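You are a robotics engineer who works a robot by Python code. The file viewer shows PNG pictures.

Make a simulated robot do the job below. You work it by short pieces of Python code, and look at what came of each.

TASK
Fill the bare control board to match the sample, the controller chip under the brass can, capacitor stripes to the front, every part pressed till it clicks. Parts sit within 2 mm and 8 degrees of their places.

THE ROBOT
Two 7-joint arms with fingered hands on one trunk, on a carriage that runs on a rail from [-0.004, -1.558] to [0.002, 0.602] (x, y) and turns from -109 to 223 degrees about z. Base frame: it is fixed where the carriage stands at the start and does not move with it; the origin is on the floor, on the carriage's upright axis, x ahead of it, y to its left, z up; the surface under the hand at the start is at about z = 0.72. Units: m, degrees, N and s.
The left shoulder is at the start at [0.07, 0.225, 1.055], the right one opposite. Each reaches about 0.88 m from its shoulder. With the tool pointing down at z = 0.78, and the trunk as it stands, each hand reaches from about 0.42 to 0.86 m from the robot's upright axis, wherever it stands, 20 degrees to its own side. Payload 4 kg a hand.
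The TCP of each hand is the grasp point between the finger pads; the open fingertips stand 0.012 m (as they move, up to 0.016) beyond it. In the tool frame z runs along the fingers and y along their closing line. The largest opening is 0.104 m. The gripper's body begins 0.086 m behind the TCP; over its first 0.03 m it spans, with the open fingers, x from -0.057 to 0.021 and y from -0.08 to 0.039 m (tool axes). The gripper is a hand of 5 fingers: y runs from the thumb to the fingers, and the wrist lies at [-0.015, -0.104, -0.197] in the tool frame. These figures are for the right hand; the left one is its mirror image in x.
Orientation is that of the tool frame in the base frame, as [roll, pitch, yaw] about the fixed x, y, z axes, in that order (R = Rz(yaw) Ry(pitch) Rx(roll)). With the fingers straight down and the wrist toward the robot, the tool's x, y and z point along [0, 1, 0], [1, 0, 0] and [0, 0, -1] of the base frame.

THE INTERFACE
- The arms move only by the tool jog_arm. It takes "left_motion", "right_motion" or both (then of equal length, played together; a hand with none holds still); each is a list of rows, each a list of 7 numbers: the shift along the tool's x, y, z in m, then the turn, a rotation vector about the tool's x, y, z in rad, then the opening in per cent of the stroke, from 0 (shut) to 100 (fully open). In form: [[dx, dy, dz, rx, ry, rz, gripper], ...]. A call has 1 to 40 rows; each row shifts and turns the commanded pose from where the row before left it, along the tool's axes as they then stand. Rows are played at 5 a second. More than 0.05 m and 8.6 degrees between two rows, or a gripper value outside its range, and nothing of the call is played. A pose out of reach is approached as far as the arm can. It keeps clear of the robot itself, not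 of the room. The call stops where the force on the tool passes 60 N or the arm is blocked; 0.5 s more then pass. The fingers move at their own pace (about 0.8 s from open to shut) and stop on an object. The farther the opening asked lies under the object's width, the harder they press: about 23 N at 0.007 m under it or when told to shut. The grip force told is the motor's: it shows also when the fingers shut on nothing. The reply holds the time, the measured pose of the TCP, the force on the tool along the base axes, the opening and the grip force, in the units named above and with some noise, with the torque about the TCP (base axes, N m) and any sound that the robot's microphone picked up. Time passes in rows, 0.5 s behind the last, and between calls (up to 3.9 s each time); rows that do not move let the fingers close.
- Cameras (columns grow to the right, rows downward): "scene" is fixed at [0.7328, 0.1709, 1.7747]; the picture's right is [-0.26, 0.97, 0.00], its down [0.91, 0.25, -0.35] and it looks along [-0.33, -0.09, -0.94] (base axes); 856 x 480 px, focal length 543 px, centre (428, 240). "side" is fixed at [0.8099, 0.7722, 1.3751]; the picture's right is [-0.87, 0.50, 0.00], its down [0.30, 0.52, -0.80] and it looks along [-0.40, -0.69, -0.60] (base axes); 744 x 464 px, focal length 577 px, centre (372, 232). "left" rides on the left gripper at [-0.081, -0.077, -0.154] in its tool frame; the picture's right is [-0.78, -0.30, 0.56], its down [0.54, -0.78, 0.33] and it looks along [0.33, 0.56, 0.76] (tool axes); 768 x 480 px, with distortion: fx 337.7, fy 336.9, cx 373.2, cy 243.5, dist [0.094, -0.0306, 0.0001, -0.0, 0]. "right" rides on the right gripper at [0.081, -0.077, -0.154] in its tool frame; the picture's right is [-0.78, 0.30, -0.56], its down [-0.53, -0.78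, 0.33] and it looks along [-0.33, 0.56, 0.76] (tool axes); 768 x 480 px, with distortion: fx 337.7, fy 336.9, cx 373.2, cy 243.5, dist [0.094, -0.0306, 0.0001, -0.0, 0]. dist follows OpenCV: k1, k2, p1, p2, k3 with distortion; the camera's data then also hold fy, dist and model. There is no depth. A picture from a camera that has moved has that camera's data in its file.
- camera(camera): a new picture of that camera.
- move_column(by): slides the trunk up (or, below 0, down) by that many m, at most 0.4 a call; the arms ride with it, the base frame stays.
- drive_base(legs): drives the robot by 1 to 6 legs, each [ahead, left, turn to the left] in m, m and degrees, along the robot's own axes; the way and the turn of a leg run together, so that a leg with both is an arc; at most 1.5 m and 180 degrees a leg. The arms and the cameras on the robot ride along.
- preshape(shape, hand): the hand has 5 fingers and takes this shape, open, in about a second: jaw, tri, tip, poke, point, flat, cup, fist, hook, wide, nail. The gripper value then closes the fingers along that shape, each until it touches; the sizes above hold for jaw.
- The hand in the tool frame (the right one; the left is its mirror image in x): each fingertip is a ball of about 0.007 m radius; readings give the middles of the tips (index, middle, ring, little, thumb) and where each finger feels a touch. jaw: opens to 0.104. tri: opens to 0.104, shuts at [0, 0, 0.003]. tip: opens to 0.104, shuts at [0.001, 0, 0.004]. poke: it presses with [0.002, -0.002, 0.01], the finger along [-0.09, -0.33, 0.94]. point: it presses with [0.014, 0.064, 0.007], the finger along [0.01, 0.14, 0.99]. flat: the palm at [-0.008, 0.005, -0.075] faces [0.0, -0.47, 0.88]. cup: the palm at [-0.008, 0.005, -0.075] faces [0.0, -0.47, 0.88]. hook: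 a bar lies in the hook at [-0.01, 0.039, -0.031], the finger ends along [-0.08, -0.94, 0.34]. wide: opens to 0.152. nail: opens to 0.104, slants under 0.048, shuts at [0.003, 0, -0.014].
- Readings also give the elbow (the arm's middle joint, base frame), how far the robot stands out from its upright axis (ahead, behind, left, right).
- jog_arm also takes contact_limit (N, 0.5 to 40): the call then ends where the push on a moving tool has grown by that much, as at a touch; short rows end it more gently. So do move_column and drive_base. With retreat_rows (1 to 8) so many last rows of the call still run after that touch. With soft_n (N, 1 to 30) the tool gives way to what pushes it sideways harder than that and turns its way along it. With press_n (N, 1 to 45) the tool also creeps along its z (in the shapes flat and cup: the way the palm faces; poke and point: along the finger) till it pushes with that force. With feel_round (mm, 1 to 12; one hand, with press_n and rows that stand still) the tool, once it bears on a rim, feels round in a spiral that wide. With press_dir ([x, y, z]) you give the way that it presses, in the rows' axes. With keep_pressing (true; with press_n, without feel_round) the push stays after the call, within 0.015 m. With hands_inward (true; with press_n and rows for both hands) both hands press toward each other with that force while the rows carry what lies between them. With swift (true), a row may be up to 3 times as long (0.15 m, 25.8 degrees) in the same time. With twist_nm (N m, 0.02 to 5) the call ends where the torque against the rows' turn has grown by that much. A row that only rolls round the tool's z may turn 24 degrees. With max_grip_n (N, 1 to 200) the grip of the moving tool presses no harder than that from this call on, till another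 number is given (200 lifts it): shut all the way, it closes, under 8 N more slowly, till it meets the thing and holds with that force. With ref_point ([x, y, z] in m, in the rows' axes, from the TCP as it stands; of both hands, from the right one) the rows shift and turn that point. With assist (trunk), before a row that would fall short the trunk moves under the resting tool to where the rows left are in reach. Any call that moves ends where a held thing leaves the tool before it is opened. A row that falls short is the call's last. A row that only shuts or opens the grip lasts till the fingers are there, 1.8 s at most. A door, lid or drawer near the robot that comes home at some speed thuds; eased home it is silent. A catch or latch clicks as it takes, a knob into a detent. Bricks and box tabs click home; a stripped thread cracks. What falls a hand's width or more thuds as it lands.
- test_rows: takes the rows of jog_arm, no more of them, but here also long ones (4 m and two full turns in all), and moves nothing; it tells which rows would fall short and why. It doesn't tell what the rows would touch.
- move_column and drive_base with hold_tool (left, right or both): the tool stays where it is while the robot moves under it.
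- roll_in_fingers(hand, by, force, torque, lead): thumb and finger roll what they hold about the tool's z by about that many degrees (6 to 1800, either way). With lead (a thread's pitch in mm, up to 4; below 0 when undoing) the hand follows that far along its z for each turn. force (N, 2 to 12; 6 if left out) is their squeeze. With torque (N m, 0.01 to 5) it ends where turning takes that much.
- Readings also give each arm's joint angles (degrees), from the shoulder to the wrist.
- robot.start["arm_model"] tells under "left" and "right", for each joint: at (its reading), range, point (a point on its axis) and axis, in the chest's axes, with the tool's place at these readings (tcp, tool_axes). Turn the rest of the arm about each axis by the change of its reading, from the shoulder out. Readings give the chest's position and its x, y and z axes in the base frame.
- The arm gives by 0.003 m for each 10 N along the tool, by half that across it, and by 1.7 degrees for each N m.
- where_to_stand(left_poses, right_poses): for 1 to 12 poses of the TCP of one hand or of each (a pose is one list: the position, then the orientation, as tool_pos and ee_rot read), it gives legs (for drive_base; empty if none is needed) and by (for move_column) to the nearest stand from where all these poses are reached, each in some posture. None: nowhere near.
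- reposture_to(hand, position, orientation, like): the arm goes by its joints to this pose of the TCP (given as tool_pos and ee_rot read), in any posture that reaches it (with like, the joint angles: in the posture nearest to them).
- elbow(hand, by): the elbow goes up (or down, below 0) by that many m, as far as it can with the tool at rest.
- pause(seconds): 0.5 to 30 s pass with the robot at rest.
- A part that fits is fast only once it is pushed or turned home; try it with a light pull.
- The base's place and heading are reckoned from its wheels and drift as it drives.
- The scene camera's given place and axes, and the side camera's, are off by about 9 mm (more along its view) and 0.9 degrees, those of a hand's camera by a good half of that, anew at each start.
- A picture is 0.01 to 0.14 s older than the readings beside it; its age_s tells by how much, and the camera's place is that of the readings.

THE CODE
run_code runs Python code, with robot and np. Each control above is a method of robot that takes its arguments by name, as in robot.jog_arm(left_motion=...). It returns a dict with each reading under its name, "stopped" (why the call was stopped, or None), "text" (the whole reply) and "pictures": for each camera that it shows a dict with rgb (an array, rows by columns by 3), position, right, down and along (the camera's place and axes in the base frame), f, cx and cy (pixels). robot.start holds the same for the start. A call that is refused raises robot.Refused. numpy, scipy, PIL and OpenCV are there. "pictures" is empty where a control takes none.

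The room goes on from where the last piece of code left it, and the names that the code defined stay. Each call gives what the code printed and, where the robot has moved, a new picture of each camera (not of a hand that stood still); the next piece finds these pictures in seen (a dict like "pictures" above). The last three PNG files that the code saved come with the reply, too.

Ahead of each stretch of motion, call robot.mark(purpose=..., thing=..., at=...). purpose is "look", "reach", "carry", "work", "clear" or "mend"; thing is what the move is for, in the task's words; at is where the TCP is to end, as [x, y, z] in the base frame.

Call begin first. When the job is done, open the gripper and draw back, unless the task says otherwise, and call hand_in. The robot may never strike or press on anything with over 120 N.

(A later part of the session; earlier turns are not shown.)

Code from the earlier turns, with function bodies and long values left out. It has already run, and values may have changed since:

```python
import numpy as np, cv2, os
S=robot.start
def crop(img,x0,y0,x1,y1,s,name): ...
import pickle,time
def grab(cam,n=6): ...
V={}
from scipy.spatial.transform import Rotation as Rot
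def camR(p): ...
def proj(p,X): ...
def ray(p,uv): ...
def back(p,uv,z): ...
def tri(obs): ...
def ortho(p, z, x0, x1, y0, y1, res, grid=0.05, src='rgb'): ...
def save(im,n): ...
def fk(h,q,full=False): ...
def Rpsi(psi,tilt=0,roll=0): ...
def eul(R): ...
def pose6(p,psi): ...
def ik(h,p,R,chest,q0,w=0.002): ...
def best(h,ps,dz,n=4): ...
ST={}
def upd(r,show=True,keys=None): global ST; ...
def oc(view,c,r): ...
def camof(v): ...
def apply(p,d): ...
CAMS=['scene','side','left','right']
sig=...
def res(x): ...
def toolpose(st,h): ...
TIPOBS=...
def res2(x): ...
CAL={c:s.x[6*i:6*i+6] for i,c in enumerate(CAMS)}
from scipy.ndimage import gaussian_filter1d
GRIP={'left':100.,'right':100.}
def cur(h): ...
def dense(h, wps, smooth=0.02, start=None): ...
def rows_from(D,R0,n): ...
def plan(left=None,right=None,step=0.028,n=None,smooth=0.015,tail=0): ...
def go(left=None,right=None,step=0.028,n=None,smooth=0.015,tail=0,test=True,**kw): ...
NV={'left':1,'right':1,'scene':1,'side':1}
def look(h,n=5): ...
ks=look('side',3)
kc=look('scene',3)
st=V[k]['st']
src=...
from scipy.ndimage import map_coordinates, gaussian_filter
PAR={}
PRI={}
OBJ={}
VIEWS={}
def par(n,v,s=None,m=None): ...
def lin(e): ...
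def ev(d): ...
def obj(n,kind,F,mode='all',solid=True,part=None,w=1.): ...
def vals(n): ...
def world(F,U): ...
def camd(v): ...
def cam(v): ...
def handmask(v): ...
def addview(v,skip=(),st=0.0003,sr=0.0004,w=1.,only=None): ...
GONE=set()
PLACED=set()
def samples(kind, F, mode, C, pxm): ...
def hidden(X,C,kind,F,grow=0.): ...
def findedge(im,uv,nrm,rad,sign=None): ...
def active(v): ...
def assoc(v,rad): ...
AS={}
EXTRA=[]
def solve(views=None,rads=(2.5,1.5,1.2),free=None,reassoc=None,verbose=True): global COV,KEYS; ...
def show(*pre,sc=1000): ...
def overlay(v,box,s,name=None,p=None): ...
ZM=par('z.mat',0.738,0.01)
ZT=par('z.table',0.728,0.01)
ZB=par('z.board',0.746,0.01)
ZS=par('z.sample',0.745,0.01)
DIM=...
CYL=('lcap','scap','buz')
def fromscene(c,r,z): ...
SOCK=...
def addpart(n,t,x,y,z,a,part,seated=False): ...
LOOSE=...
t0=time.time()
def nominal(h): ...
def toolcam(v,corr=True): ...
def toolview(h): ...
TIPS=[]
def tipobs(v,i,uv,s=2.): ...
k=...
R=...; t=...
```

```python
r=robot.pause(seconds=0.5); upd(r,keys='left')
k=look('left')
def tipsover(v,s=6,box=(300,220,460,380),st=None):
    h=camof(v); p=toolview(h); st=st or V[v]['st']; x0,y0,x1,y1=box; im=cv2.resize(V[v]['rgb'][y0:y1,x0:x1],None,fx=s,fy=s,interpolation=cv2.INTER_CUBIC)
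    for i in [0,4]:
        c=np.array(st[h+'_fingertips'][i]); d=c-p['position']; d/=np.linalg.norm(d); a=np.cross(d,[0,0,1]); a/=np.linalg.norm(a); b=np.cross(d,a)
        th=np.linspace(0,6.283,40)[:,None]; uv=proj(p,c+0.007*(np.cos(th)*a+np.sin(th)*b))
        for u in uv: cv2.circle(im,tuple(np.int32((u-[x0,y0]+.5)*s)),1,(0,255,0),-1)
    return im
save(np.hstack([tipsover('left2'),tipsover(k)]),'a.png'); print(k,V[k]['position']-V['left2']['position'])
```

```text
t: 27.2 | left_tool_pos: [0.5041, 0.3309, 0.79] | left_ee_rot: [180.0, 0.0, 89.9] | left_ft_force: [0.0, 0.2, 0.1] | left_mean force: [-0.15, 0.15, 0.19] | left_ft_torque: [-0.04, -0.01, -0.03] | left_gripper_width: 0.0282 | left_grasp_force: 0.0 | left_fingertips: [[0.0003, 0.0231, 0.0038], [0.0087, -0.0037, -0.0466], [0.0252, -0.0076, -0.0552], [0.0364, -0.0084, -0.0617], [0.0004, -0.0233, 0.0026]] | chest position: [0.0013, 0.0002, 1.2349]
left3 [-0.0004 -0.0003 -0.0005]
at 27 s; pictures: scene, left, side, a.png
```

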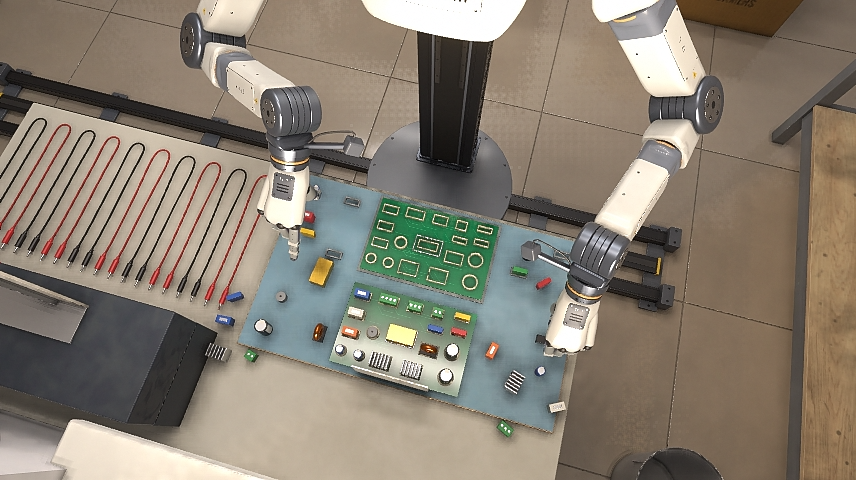

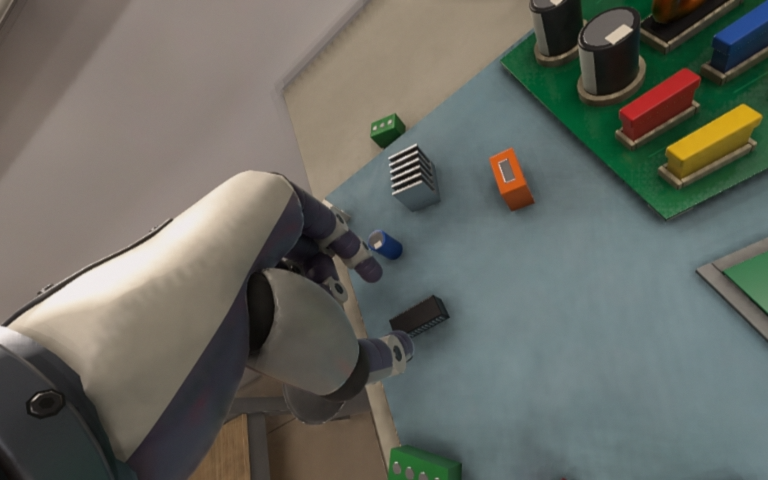

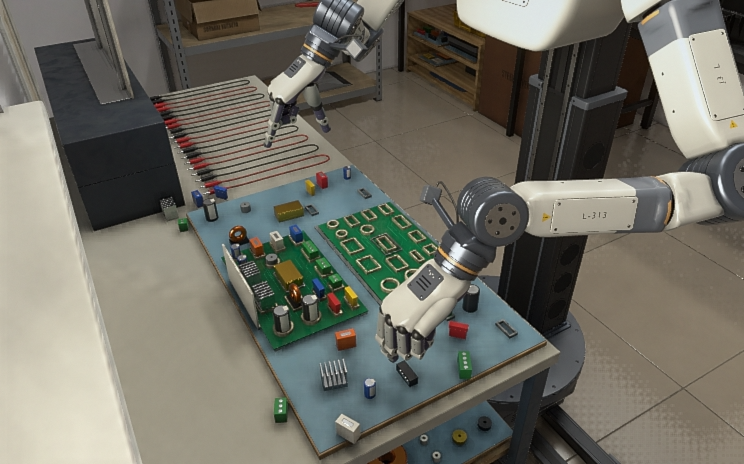

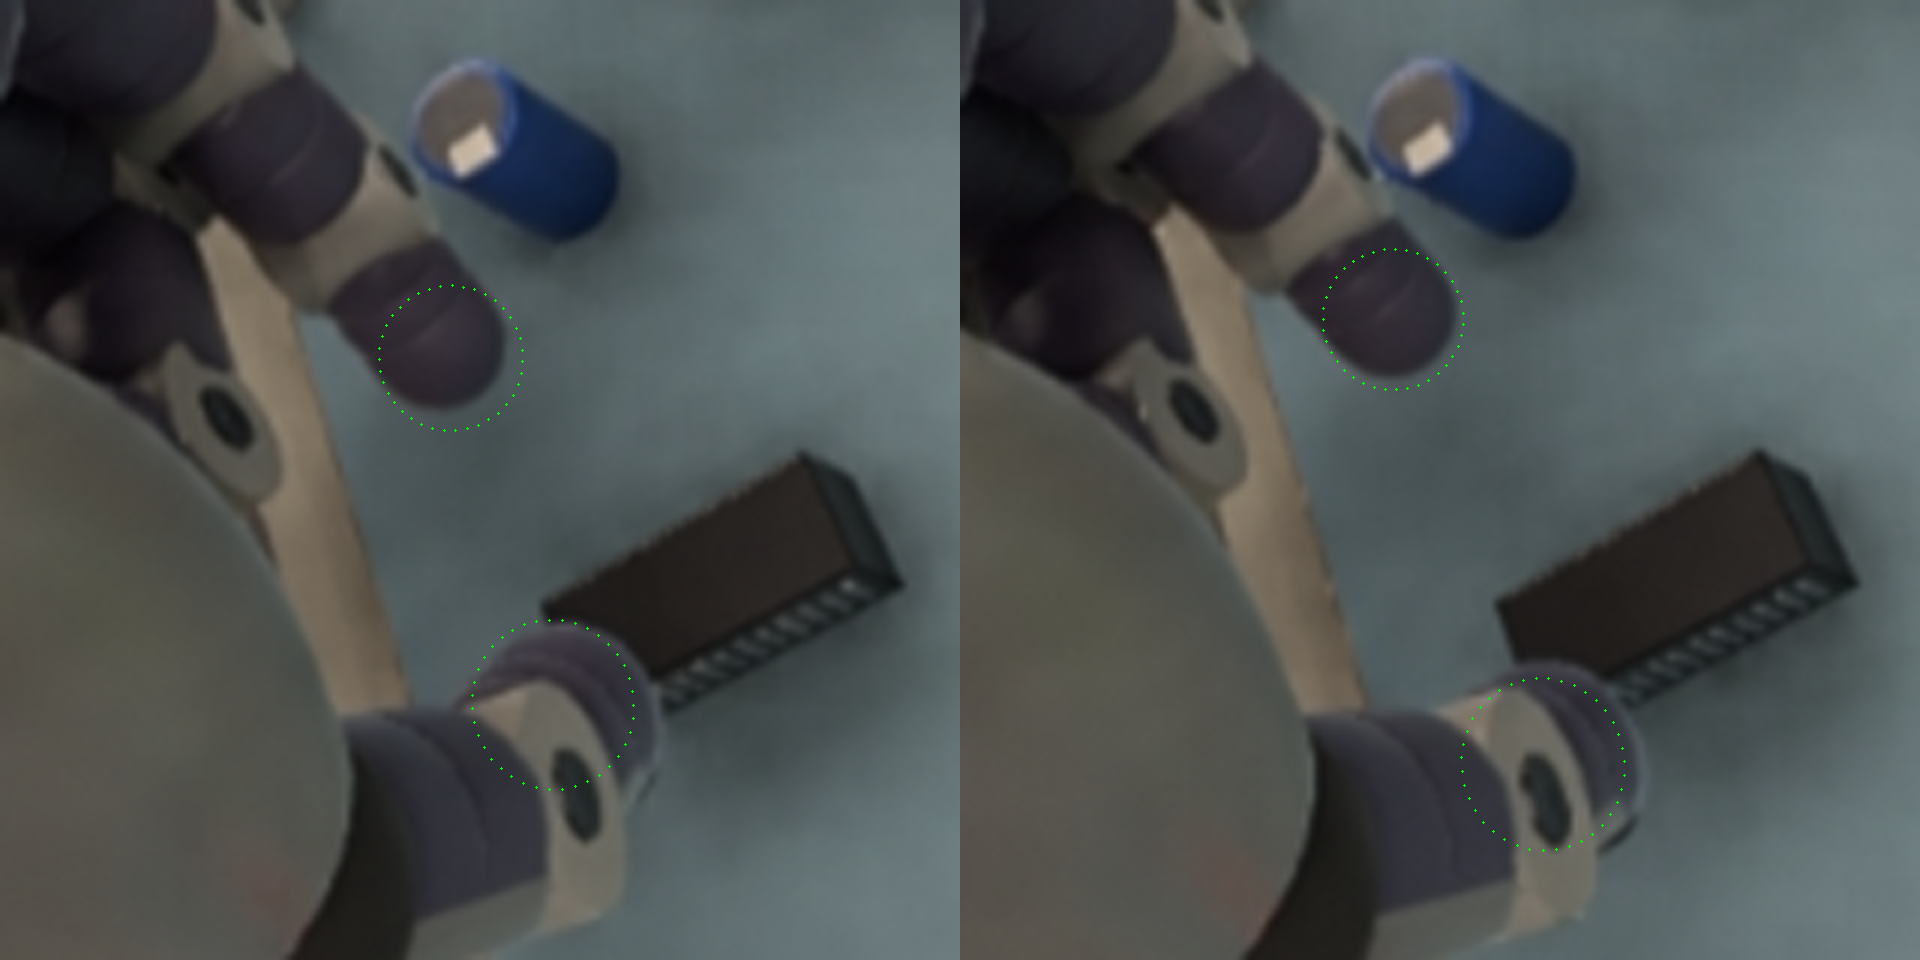

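```python
EXTRA.clear(); TIPS=[]
for v,i,uv in TIPOBS: tipobs(v,i,uv,2.5)
tipobs('left3',0,(371.7,271.7),1.5); tipobs('left3',4,(397.7,345.7),1.5)
del VIEWS['left2']; addview('left3'); solve(rads=(1.5,1.2),verbose=False); show('left.','z.','p_chip','k_chip')
EST={}
def cur(h):
    if h in EST and V[EST[h]]['st'] is ST: return toolcam(EST[h])
    return toolpose(ST,h)
EST['left']='left3'; print(cur('left')[0])
tgt=np.array([PAR['p_chip.x'],PAR['p_chip.y'],PAR['z.mat']+0.0122]); psi=np.degrees(PAR['p_chip.a'])-90
robot.mark(purpose='reach',thing='controller chip',at=[float(x) for x in tgt])
go(left=[(tgt+[0,0,0.02],psi,None),(tgt,psi,None)],n=6,contact_limit=3.)
```

```text
left.m0=-4.4~0.5; left.m1=-0.6~0.5; left.m2=0.7~1.0; left.m3=-7.1~1.3; left.m4=3.5~1.3; left.m5=-1.8~1.2; z.mat=736.2~1.1; z.table=723.6~1.1; z.board=743.8~1.1; z.sample=744.1~1.1; p_chip.x=504.3~0.5; p_chip.y=332.5~0.5; p_chip.a=89.8~0.5; k_chip.x=380.6~0.4; k_chip.y=66.0~0.5
[0.50370803 0.33145912 0.79075356]
t: 29.4 | left_tool_pos: [0.5051, 0.3323, 0.7462] | left_ee_rot: [180.0, -0.1, 89.9] | left_ft_force: [-0.2, 0.9, 0.2] | left_ft_torque: [-0.01, 0.0, 0.0] | left_gripper_width: 0.0298 | left_grasp_force: 0.0 | left_fingertips: [[0.0, 0.0239, 0.0041], [0.0087, -0.0037, -0.0466], [0.0252, -0.0076, -0.0552], [0.0364, -0.0084, -0.0617], [0.0004, -0.0233, 0.0026]] | chest position: [0.0013, 0.0002, 1.2349]
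at 29 s; pictures: scene, left, side
```

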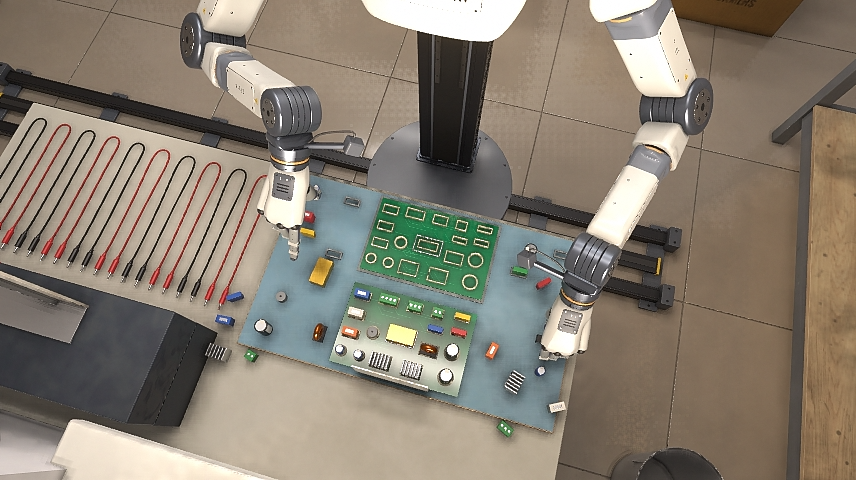

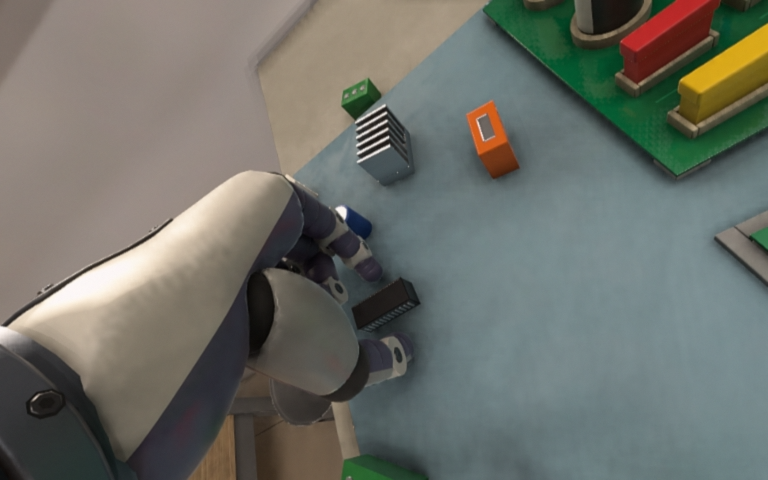

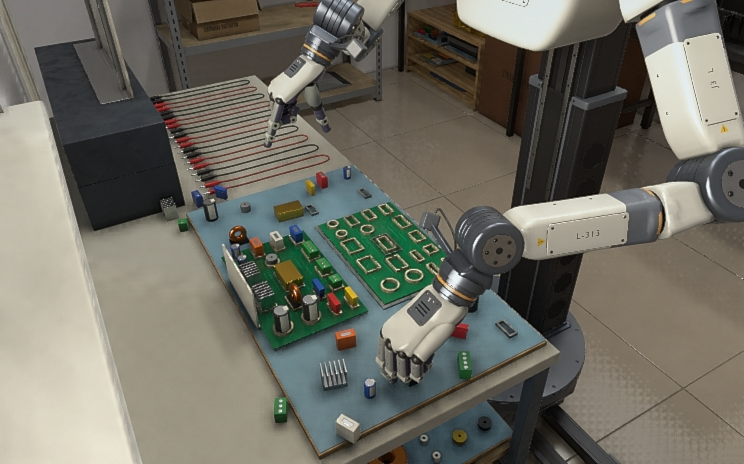

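```python
def lookfit(h,n=4,rads=(2.5,1.5,1.2),verbose=False,**kw):
    k=look(h,n); addview(k,**kw); solve(rads=rads,reassoc=[k],verbose=verbose); EST[h]=k
    t,R=toolcam(k); t0,R0=toolcam(k,False); print(k,'tcp',np.round(t*1000,1),'eul',np.round(eul(R),2),'| corr',np.round((t-t0)*1000,1),'reading-cam',np.round((toolpose(ST,h)[0]-t0)*1000,1)); return k
def intool(k,n):
    t,R=toolcam(k); F=vals(n); top=np.array([F[0],F[1],F[2]+F[6]]); return np.round(R.T@(top-t)*1000,1),round(np.degrees(F[3])-eul(R)[2],1)
k=lookfit('left'); print(intool(k,'P_chip')); show('left.','z.','p_chip')
overlay(k,(320,60,560,400),4,'a.png')
```

```text
left4 tcp [504.1 331.8 748.1] eul [-1.7997e+02 -2.0000e-02  8.9880e+01] | corr [-0.6  0.3  0.3] reading-cam [ 0.5  0.8 -1.6]
(array([0.9, 0.9, 0.4]), np.float64(-0.2))
left.m0=-4.5~0.5; left.m1=0.1~0.5; left.m2=0.9~0.9; left.m3=-4.9~1.2; left.m4=3.4~1.1; left.m5=-2.0~1.2; z.mat=735.6~1.0; z.table=723.3~1.1; z.board=743.4~1.1; z.sample=743.5~1.0; p_chip.x=504.9~0.5; p_chip.y=332.6~0.5; p_chip.a=89.7~0.4
at 29 s; pictures: a.png
```

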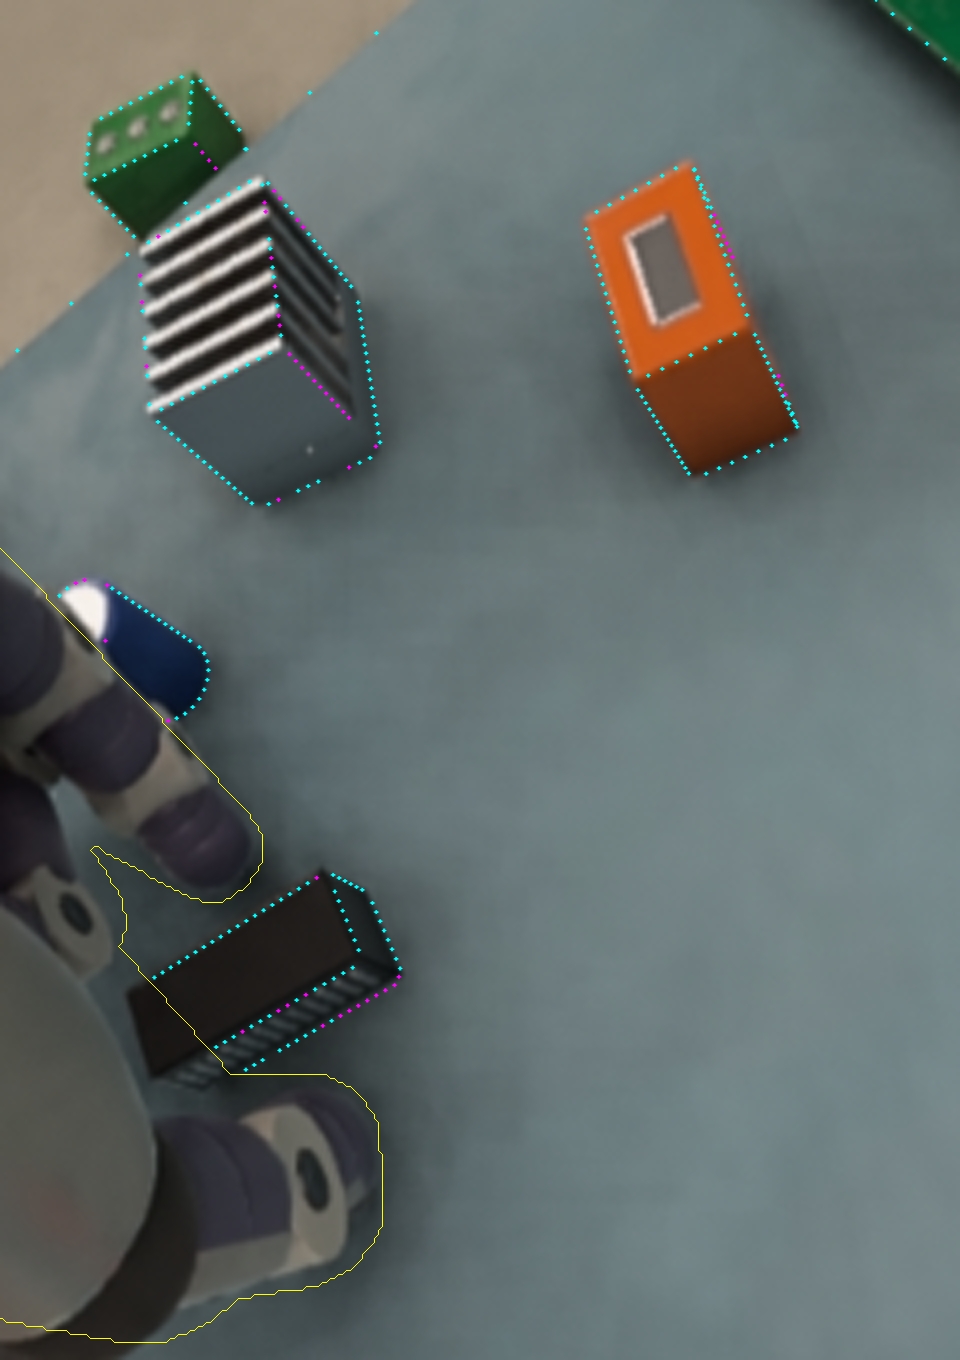

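```python
def handmask(v):
    h=camof(v); M=np.zeros(V[v]['rgb'].shape[:2],np.uint8); st=V[v].get('st',S); p=cam(v)
    def hull(cs):
        pts=np.vstack([np.c_[x+r*np.cos(np.linspace(0,6.3,24)),y+r*np.sin(np.linspace(0,6.3,24))] for x,y,r in cs]); cv2.fillConvexPoly(M,cv2.convexHull(np.round(pts).astype(np.int32)),1)
    if h in('left','right'):
        ft=np.array(st[h+'_fingertips']); uv=proj(toolview(h),ft); sg=1 if h=='left' else -1
        X=lambda x,y,r:(x,y,r) if h=='left' else (750-x,y-13,r+2)
        hull([X(255,215,50) if h=='left' else (505,200,56),X(0,325,15),X(0,480,5),X(190,480,5),X(270,300,20)])
        b=uv[4]; op=np.clip((-ft[4,1]-0.023)/0.036,0,1); a=np.array(X(340+8*op,365+15*op,0)[:2])
        hull([X(285,318,53),X(312,345,50),(*a,31)])
        hull([(*a,26),(*(b+[-sg*4,12-22*op]),20),(*b,17+3*op)])
        hull([X(290,208,28),(*uv[0],13)]); hull([X(300,250,25),X(336,290,15)])
    else:
        for hh in('left','right'):
            t,R=toolpose(st,hh); sx=1 if hh=='right' else -1
            C=lambda x,r:(*proj(p,x),p['f']*r/max(0.05,(x-p['position'])@p['along']))
            T=lambda x,y,z:t+R@np.array([sx*x,y,z]); W=T(-.015,-.104,-.197); ft=np.array(st[hh+'_fingertips'])
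            hull([C(W,.06),C(T(-.018,-.0,-.085),.052)]); hull([C(W,.06),C(np.array(st[hh+'_elbow']),.07)]); hull([C(W,.02),C(T(.081,-.077,-.165),.03)])
            hull([C(T(-.02,.02,-.045),.03),C(T(-.018,0,-.085),.045)])
            for i in range(5): hull([C(t+R@ft[i],.011),C(T(ft[i,0]*sx,-.045 if i==4 else .035,-.06),.022)])
    return M
def grip(h,g,N=None,n=1,**kw):
    if N: kw['max_grip_n']=N
    r=robot.jog_arm(**{h+'_motion':[[0,0,0,0,0,0,g]]*n},**kw); GRIP[h]=g; upd(r,keys=h)
    if r['stopped']: print('STOPPED',r['stopped'])
    return r
r=grip('left',0,7.5)
k=look('left'); crop(V[k]['rgb'],310,230,470,380,8,'a.png')
```

```text
t: 30.9 | left_tool_pos: [0.5049, 0.3322, 0.7463] | left_ee_rot: [180.0, -0.1, 89.9] | left_ft_force: [-0.3, 0.3, -0.4] | left_mean force: [-0.08, 0.1, -0.01] | left_ft_torque: [0.01, -0.01, 0.0] | left_gripper_width: 0.0088 | left_grasp_force: 7.4 | left_fingertips: [[-0.001, 0.0105, 0.004], [0.0086, -0.0045, -0.0524], [0.0252, -0.0069, -0.0595], [0.0365, -0.0086, -0.0661], [-0.0009, -0.0127, 0.0035]] | left_touch: [[-0.0011, 0.0072, 0.0033], -, -, -, [0.0003, -0.0073, 0.0034]] | chest position: [0.0012, 0.0002, 1.2349]
at 31 s; pictures: scene, left, side, a.png
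```

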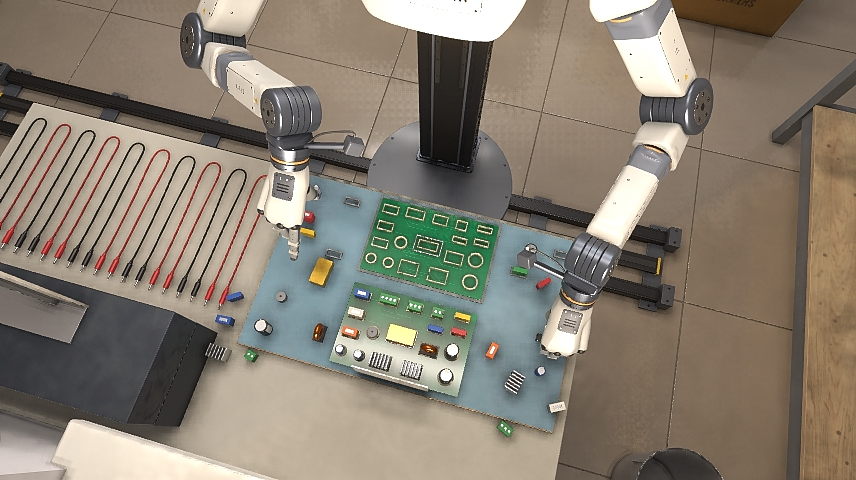

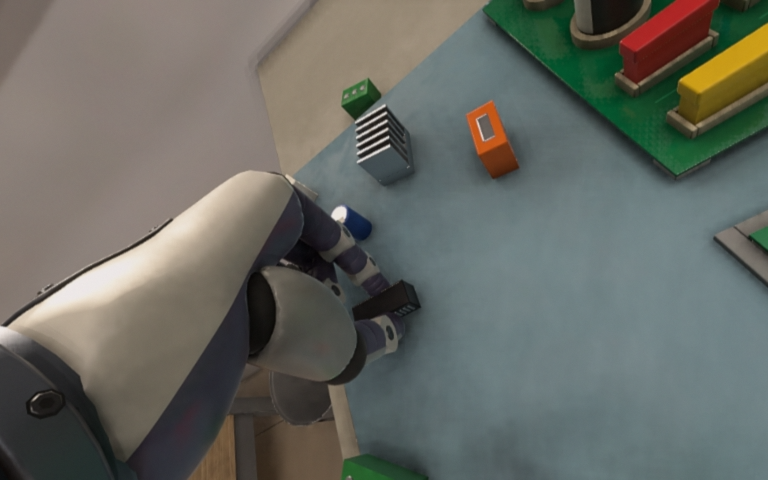

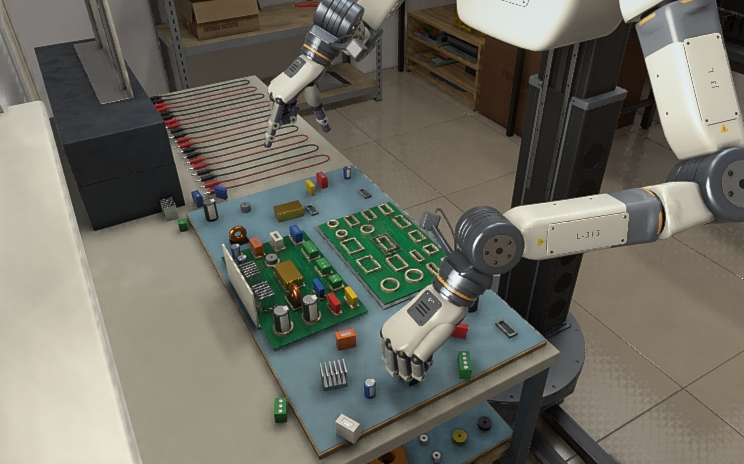

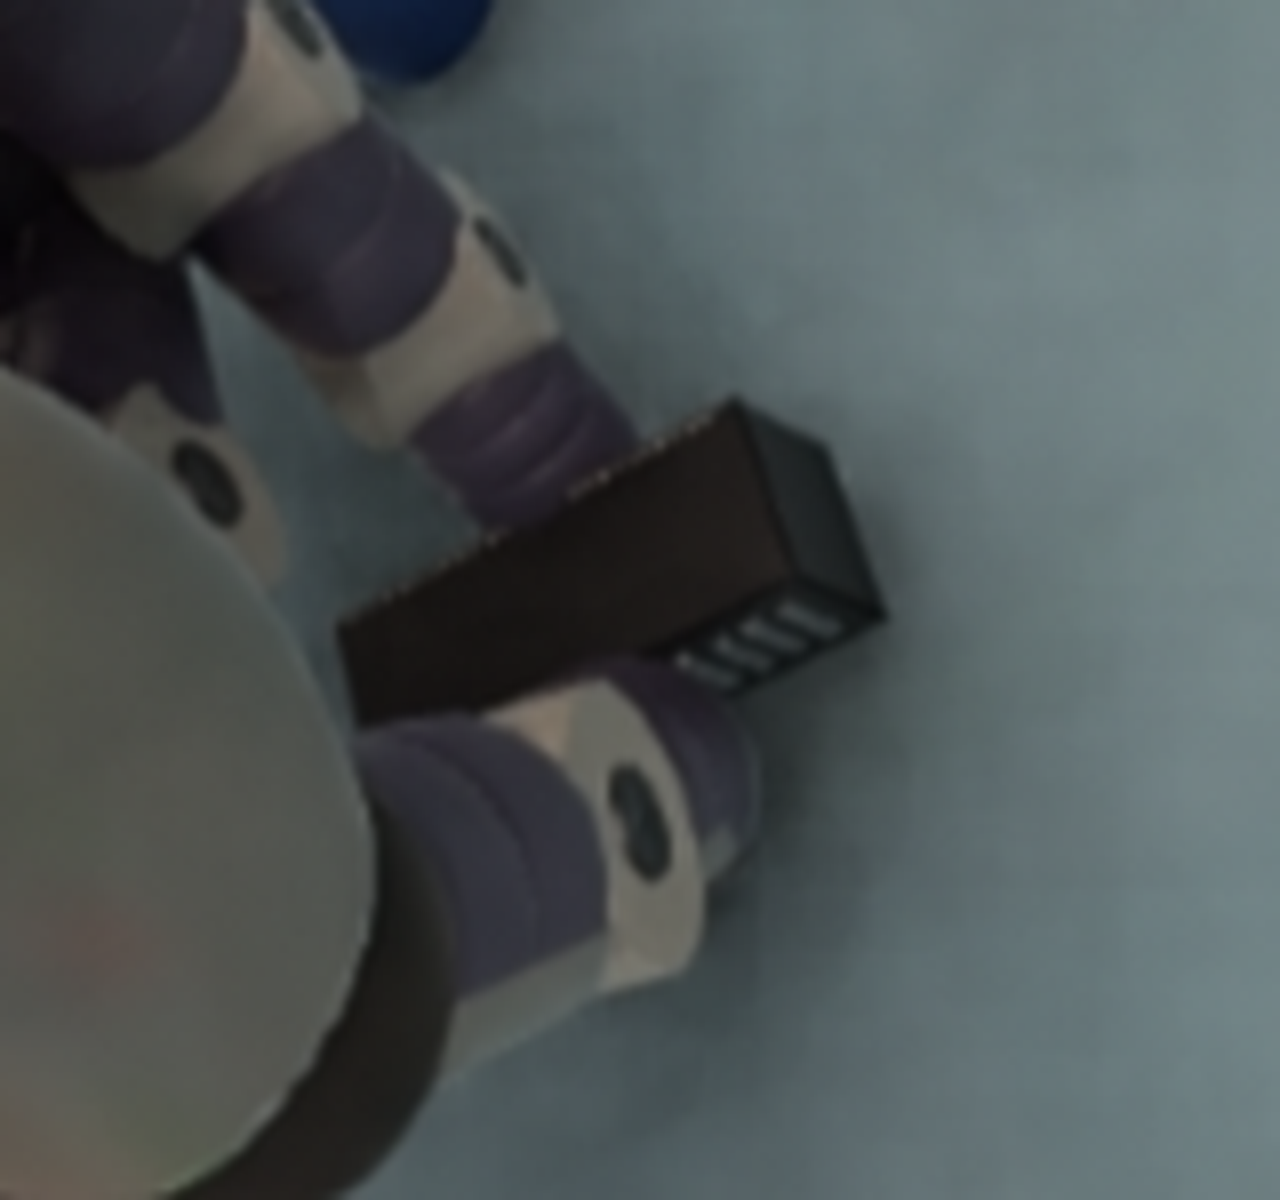

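```python
HELD={}
def prims(t):
    g=lambda k:PAR[f'{t}.{k}']
    if t=='fuse': return [('box',np.array([0,0,0,0,g('L'),g('W'),g('H1')]),'notop'),('box',np.array([0,0,g('H1'),0,g('L2'),g('W2'),g('H')-g('H1')]),'nobot')]
    if t in CYL: return [('cyl',np.array([0,0,0,0,g('L'),g('L'),g('H')]),'all')]
    return [('box',np.array([0,0,0,0,g('L'),g('W'),g('H')]),'all')]
def take(h,name,k):
    # pose of part (origin: bottom centre) in the tool frame, as it stood in view k
    t,R=toolcam(k); F=vals('P_'+name); typ=LOOSE[name][0]; Rp=Rot.from_euler('z',F[3]).as_matrix()
    if typ in CYL: Rp=Rot.from_euler('z',eul(R)[2],degrees=True).as_matrix()
    Rl=R.T@Rp
    if Rl[0,0]<-0.5: Rl=Rl@np.diag([-1,-1,1.])
    HELD[h]=dict(name=name,typ=typ,p=R.T@(F[:3]-t),R=Rl); GONE.add(name); heldshow(h)
def heldshow(h):
    H=HELD[h]; print('held',H['name'],'bottom',np.round(H['p']*1000,2),'rot',np.round(np.degrees(Rot.from_matrix(H['R']@np.diag([1,-1,-1.])).as_rotvec()),1))
def heldfit(h,k,st=(1.,1.,.3),sr=(2,2,3),rads=(3,2,1.5,1.2,1.2),name=None,extra=None,commit=True):
    H=HELD[h]; p=toolview(h); im=gaussian_filter(V[k]['f32'],(.5,.5,0)); M=handmask(k); piv=np.array([0,0,0.0035]); p0,R0=H['p'],H['R']
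    sg=np.r_[np.array(st)/1000,np.radians(sr)]; x=np.zeros(6); PR=prims(H['typ'])
    def pose(x): dR=Rot.from_rotvec(x[3:]).as_matrix(); return piv+dR@(p0-piv)+x[:3],dR@R0
    for rad in rads:
        a,b=pose(x); C=b.T@(p['position']-a); Xs=[];Q=[];N=[];W=[]
        for i,(kind,F,mode) in enumerate(PR):
            U,T=samples(kind,F,mode,C,0.0004); X=world(F,U); uv=proj(p,X@b.T+a); tg=proj(p,world(F,U+1e-3*T)@b.T+a)-uv; tg/=np.linalg.norm(tg,axis=1,keepdims=True); nr=np.c_[tg[:,1],-tg[:,0]]
            ok=M[uv[:,1].astype(int),uv[:,0].astype(int)]==0
            for j,(k2,F2,_) in enumerate(PR):
                if j!=i: ok&=~hidden(X,C,k2,F2,-.0003)
            if H['typ']=='tor': ok&=~hidden(X,C,'box',np.array([0,0,PAR['tor.H'],0,.03,.010,.03]),0)
            if extra: ok&=extra(U,uv)
            off,G=findedge(im,uv,nr,rad); ok&=G>4
            Xs.append(X[ok]);Q.append((uv+nr*off[:,None])[ok]);N.append(nr[ok]);W.append(np.minimum(1,G[ok]/20))
        X,Q,N=map(np.vstack,(Xs,Q,N)); W=np.concatenate(W)
        def rr(x): a,b=pose(x); return ((proj(p,X@b.T+a)-Q)*N).sum(1)
        for it in range(3):
            r=rr(x); J=np.stack([(rr(x+1e-6*np.eye(6)[i])-r)/1e-6 for i in range(6)],1); w=W**2/0.7**2/(1+(r/(0.3*rad))**2)
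            Hs=J.T@(J*w[:,None])+np.diag(1/sg**2); x=x-np.linalg.solve(Hs,J.T@(w*r)+x/sg**2)
    sd=np.sqrt(np.diag(np.linalg.inv(Hs))); a,b=pose(x)
    print('heldfit d',np.round(x[:3]*1000,2),np.round(np.degrees(x[3:]),1),'sd',np.round(sd[:3]*1000,2),np.round(np.degrees(sd[3:]),1),'n',len(r),'med',np.round(np.median(np.abs(r)),2))
    if commit: H['p'],H['R']=a,b; heldshow(h)
    x0,y0,x1,y1=(310,225,480,395) if h=='left' else (275,215,445,385); s=6
    o=cv2.resize(V[k]['rgb'][y0:y1,x0:x1],None,fx=s,fy=s,interpolation=cv2.INTER_CUBIC)
    for u,e in zip(proj(p,X@b.T+a),np.abs(rr(x))): cv2.circle(o,tuple(np.round(((u-[x0,y0]+.5)*s-.5)*16).astype(int)),22,(0,255,255) if e<0.6 else (255,0,255),-1,cv2.LINE_AA,4)
    if name: save(o,name)
    return o
take('left','chip','left4'); heldfit('left',k,st=(1,1.5,.15),sr=(1.5,1,3),name='a.png')
def sockpose(h,s,dz,flip=None):
    # tool pose that puts the held part's bottom dz over the board, upright, in socket s
    H=HELD[h]; F=vals('B_'+s); Rp=Rot.from_euler('z',F[3]+np.radians(flip or 0)).as_matrix(); R=Rp@H['R'].T
    return F[:3]+[0,0,dz]-R@H['p'],R
p,R=sockpose('left','chip',0.006+0.006); print(p,eul(R))
t=cur('left')[0]
robot.mark(purpose='carry',thing='controller chip',at=[float(x) for x in p])
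go(left=[(t+[0,0,0.045],None,0),(np.r_[p[:2],t[2]+0.055],R,0),(p,R,0)],tail=2,max_grip_n=10)
k=lookfit('left'); heldfit('left',k,st=(.3,.3,.3),sr=(2,3,2),name='b.png'); overlay(k,(300,130,620,450),4,'c.png')
```

```text
held chip bottom [ 0.89  0.86 12.44] rot [-0.  -0.   0.2]
heldfit d [ 0.28 -0.9  -0.01] [-0.6  0.3  2.1] sd [0.11 0.11 0.15] [0.8 0.7 0.5] n 80 med 0.15
held chip bottom [ 1.18  0.08 12.42] rot [-0.6  0.3  2.3]
[0.38097793 0.0647082  0.76778458] [-179.40343655    0.28482329   92.3941587 ]
t: 32.6 | left_tool_pos: [0.4858, 0.2941, 0.7932] | left_ee_rot: [180.0, 0.0, 89.8] | left_ft_force: [0.4, 0.5, -0.6] | left_ft_torque: [0.0, 0.01, 0.07] | left_gripper_width: 0.0 | left_grasp_force: 5.4 | left_fingertips: [[-0.0012, 0.0061, 0.0048], [0.0087, -0.0037, -0.0475], [0.0252, -0.007, -0.0565], [0.0354, -0.0089, -0.0621], [-0.0007, -0.007, 0.003]] | chest position: [0.0015, 0.0007, 1.2341] | stopped in row 6 (left hand): the held thing left the tool; the commanded pose is now the measured one
STOPPED stopped in row 6 (left hand): the held thing left the tool; the commanded pose is now the measured one
left6 tcp [485.6 293.8 793.8] eul [1.7995e+02 7.0000e-02 8.9940e+01] | corr [-0.1  0.1  0.1] reading-cam [ 0.1  0.4 -0.5]
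heldfit d [ 0.08 -0.05 -0.02] [0.2 1.  0.9] sd [0.28 0.29 0.3 ] [1.9 2.6 1. ] n 11 med 0.1
held chip bottom [ 1.42  0.02 12.38] rot [-0.3  1.3  3.2]
at 33 s; pictures: scene, left, side, a.png, b.png, c.png
```

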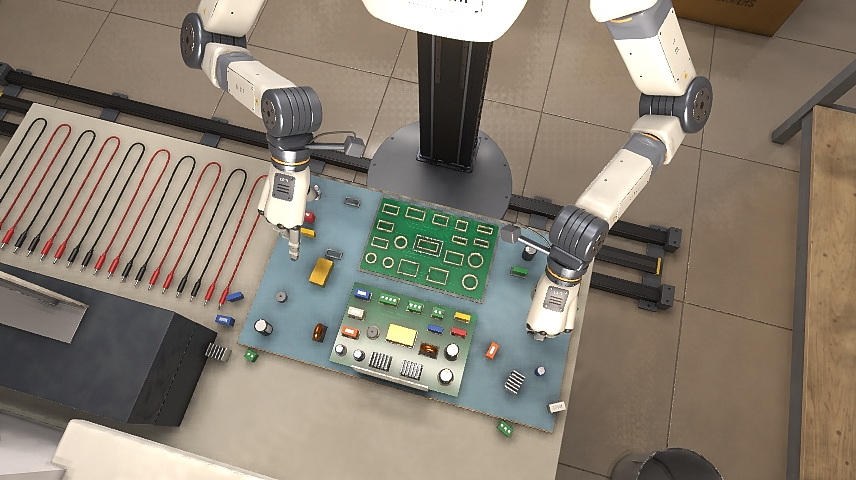

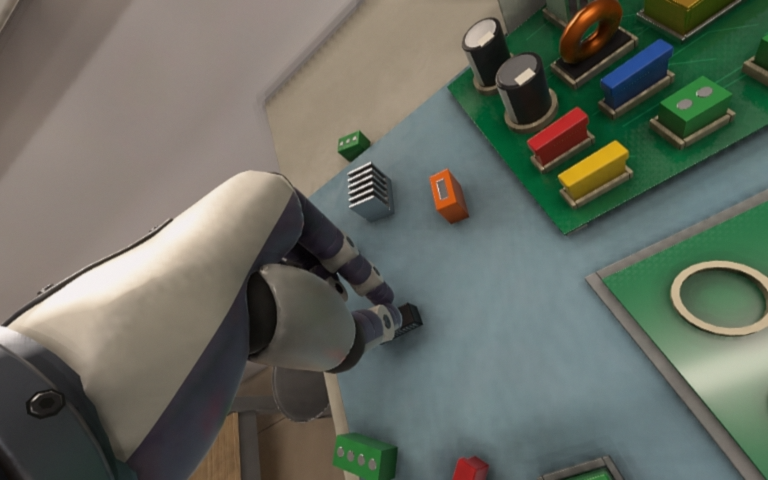

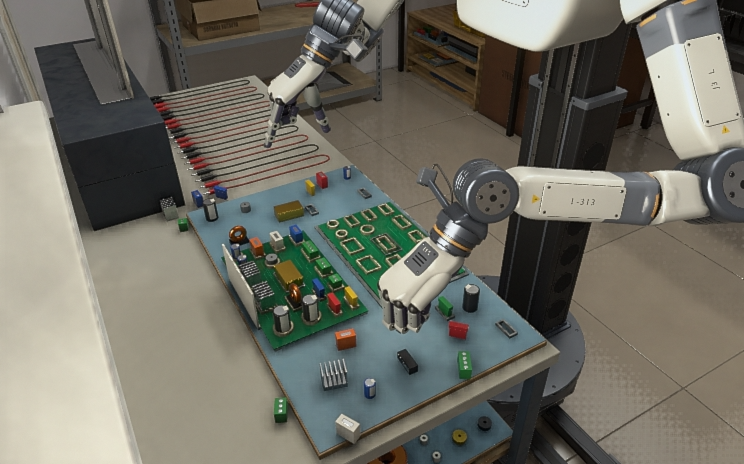

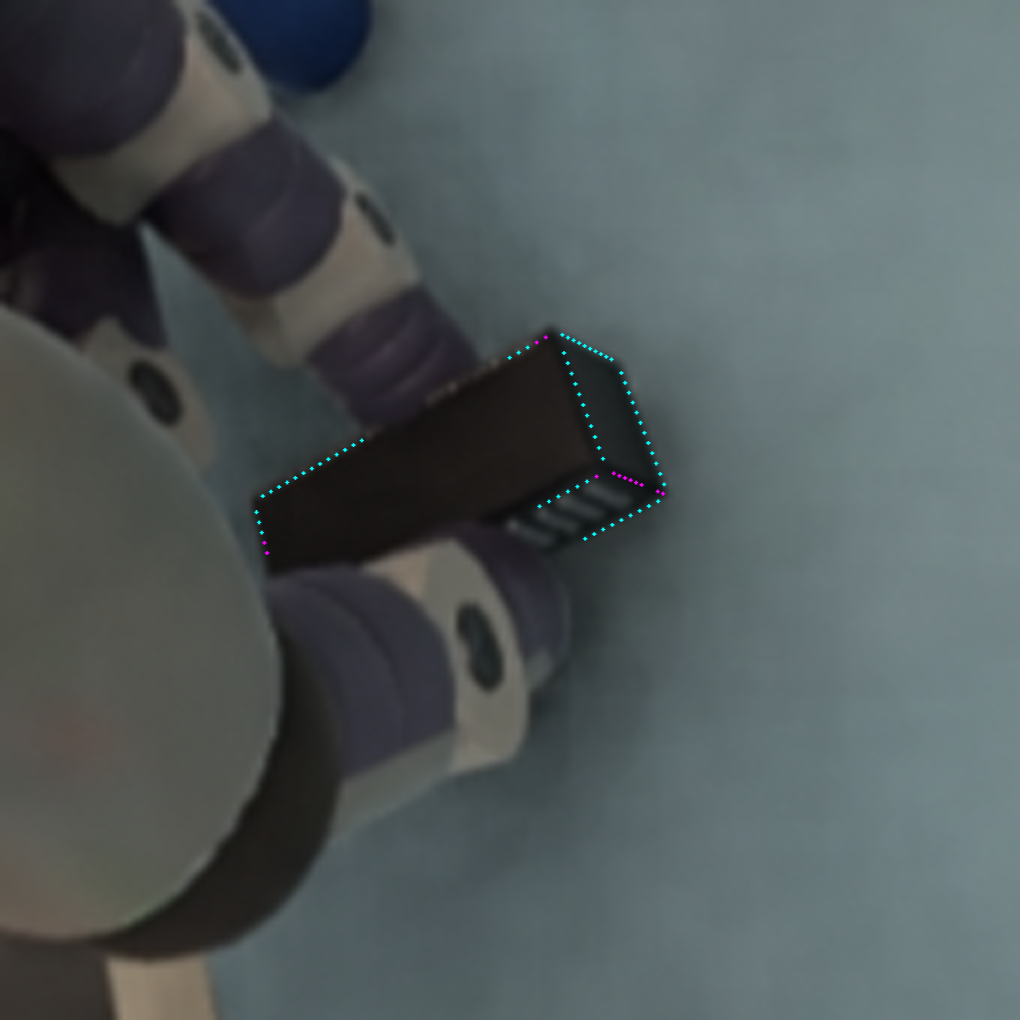

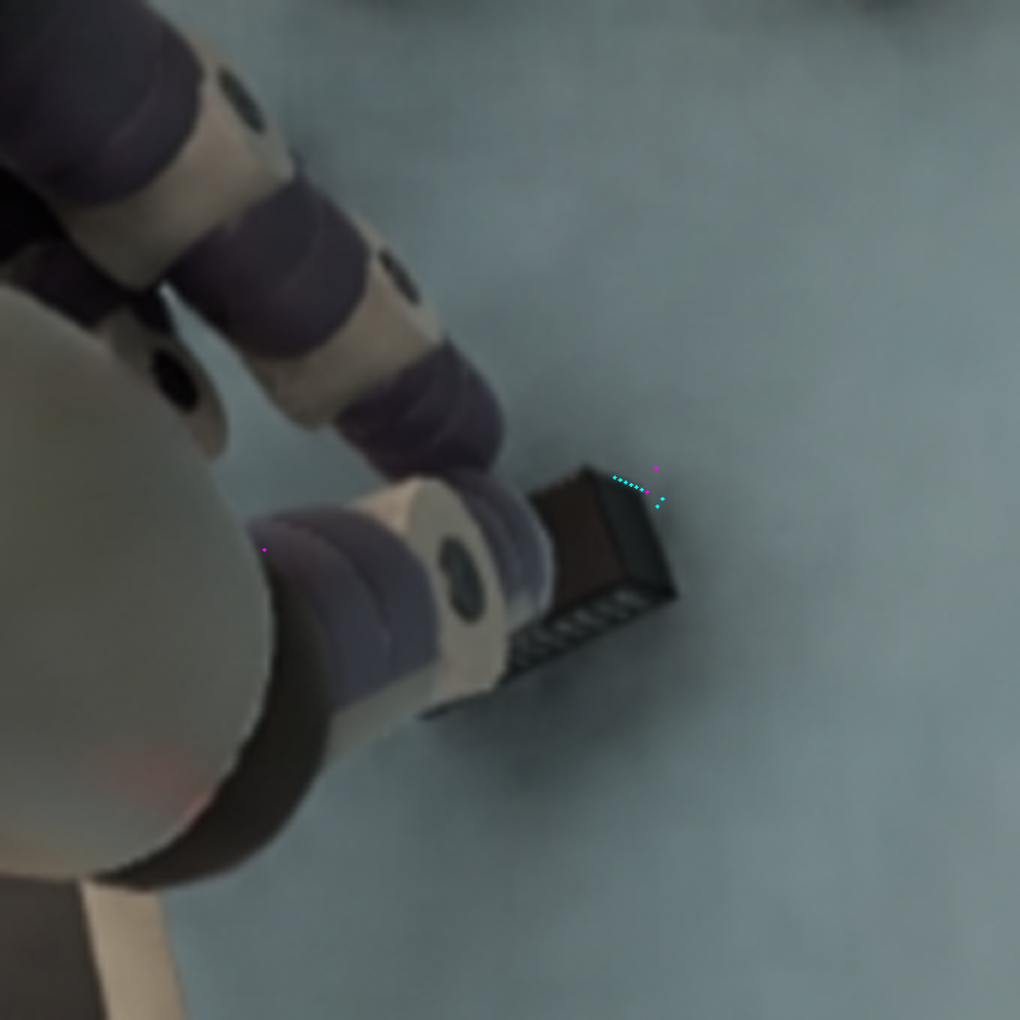

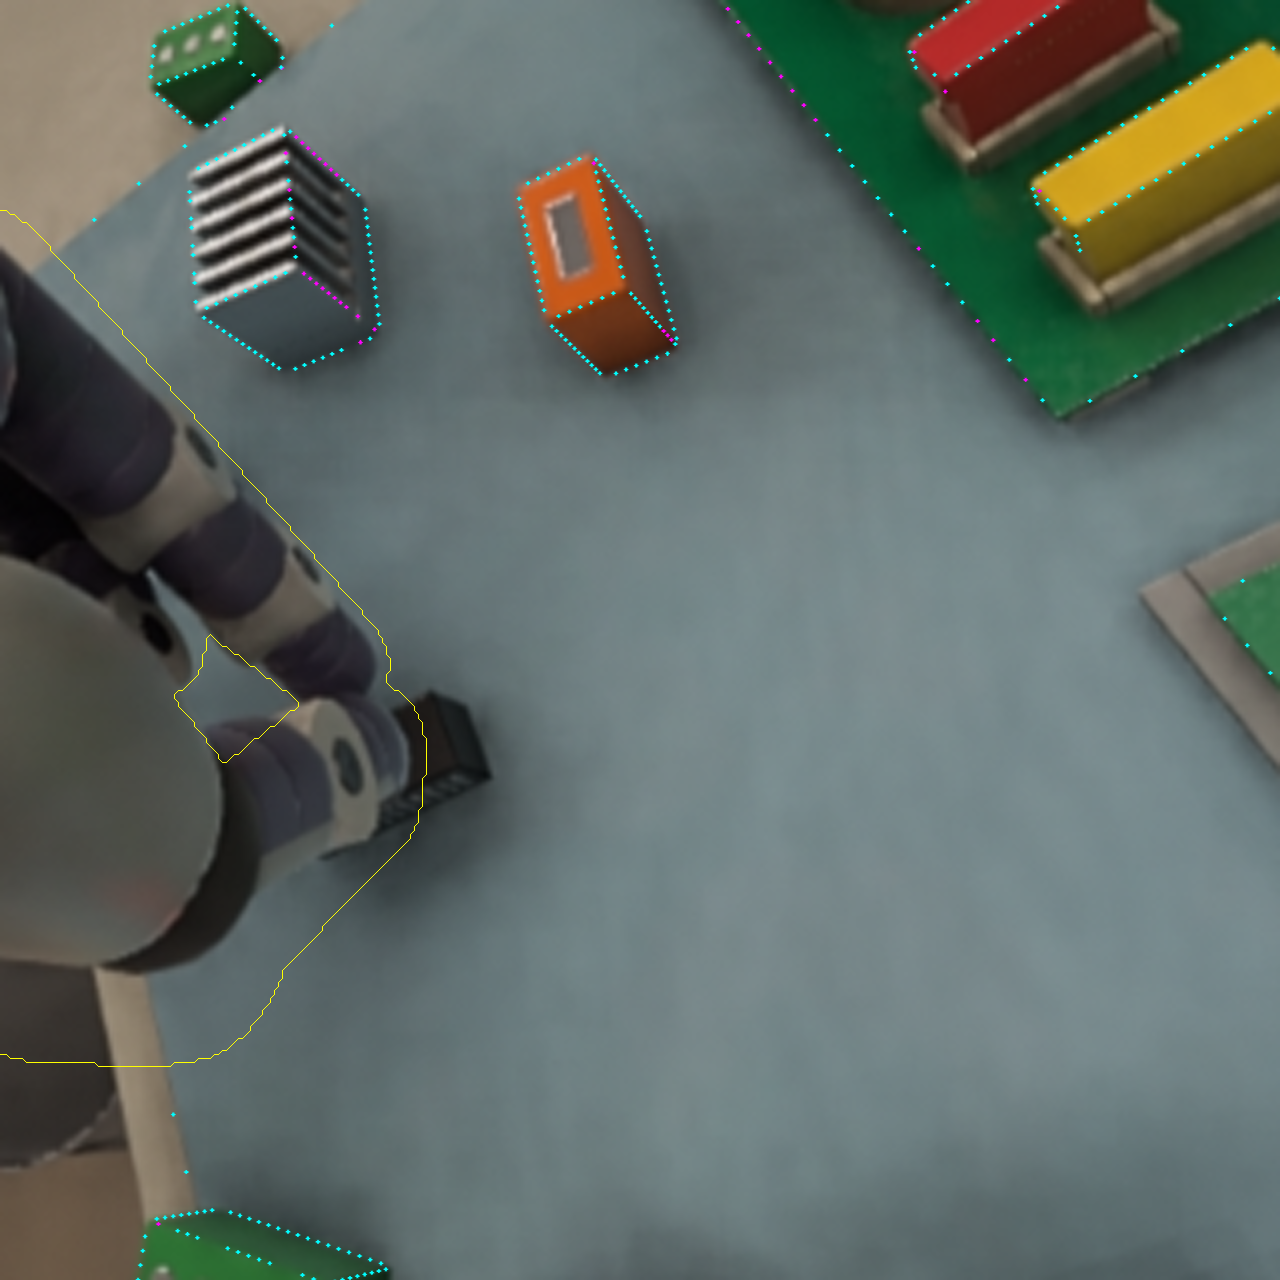

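```python
a=tipsover('left5',8,(330,235,440,365)); b=tipsover('left6',8,(330,235,440,365)); save(np.hstack([a,b]),'a.png')
k2=look('side',3); k3=look('scene',3)
save(np.hstack([np.array(crop(V['side2']['rgb'],360,270,460,400,8,'x.png')),np.array(crop(V[k2]['rgb'],360,270,460,400,8,'x.png'))]),'b.png'); os.remove('x.png')
p=cam('left6'); c1=back(p,(310+586/6-.5,225+464/6-.5),PAR['z.mat']+0.0122); c2=back(p,(310+622/6-.5,225+583/6-.5),PAR['z.mat']+0.0122); c3=back(p,(310+678/6-.5,225+596/6-.5),PAR['z.mat']); c4=back(p,(310+420/6-.5,225+716/6-.5),PAR['z.mat']); print(c1,c2,c3,c4,np.linalg.norm(c1-c2))
```

```text
[0.49957142 0.29707488 0.74769379] [0.48546826 0.29839617 0.74769379] [0.48552689 0.29752884 0.73549379] [0.48787259 0.33406184 0.73549379] 0.014164914475470974
at 33 s; pictures: a.png, b.png
```

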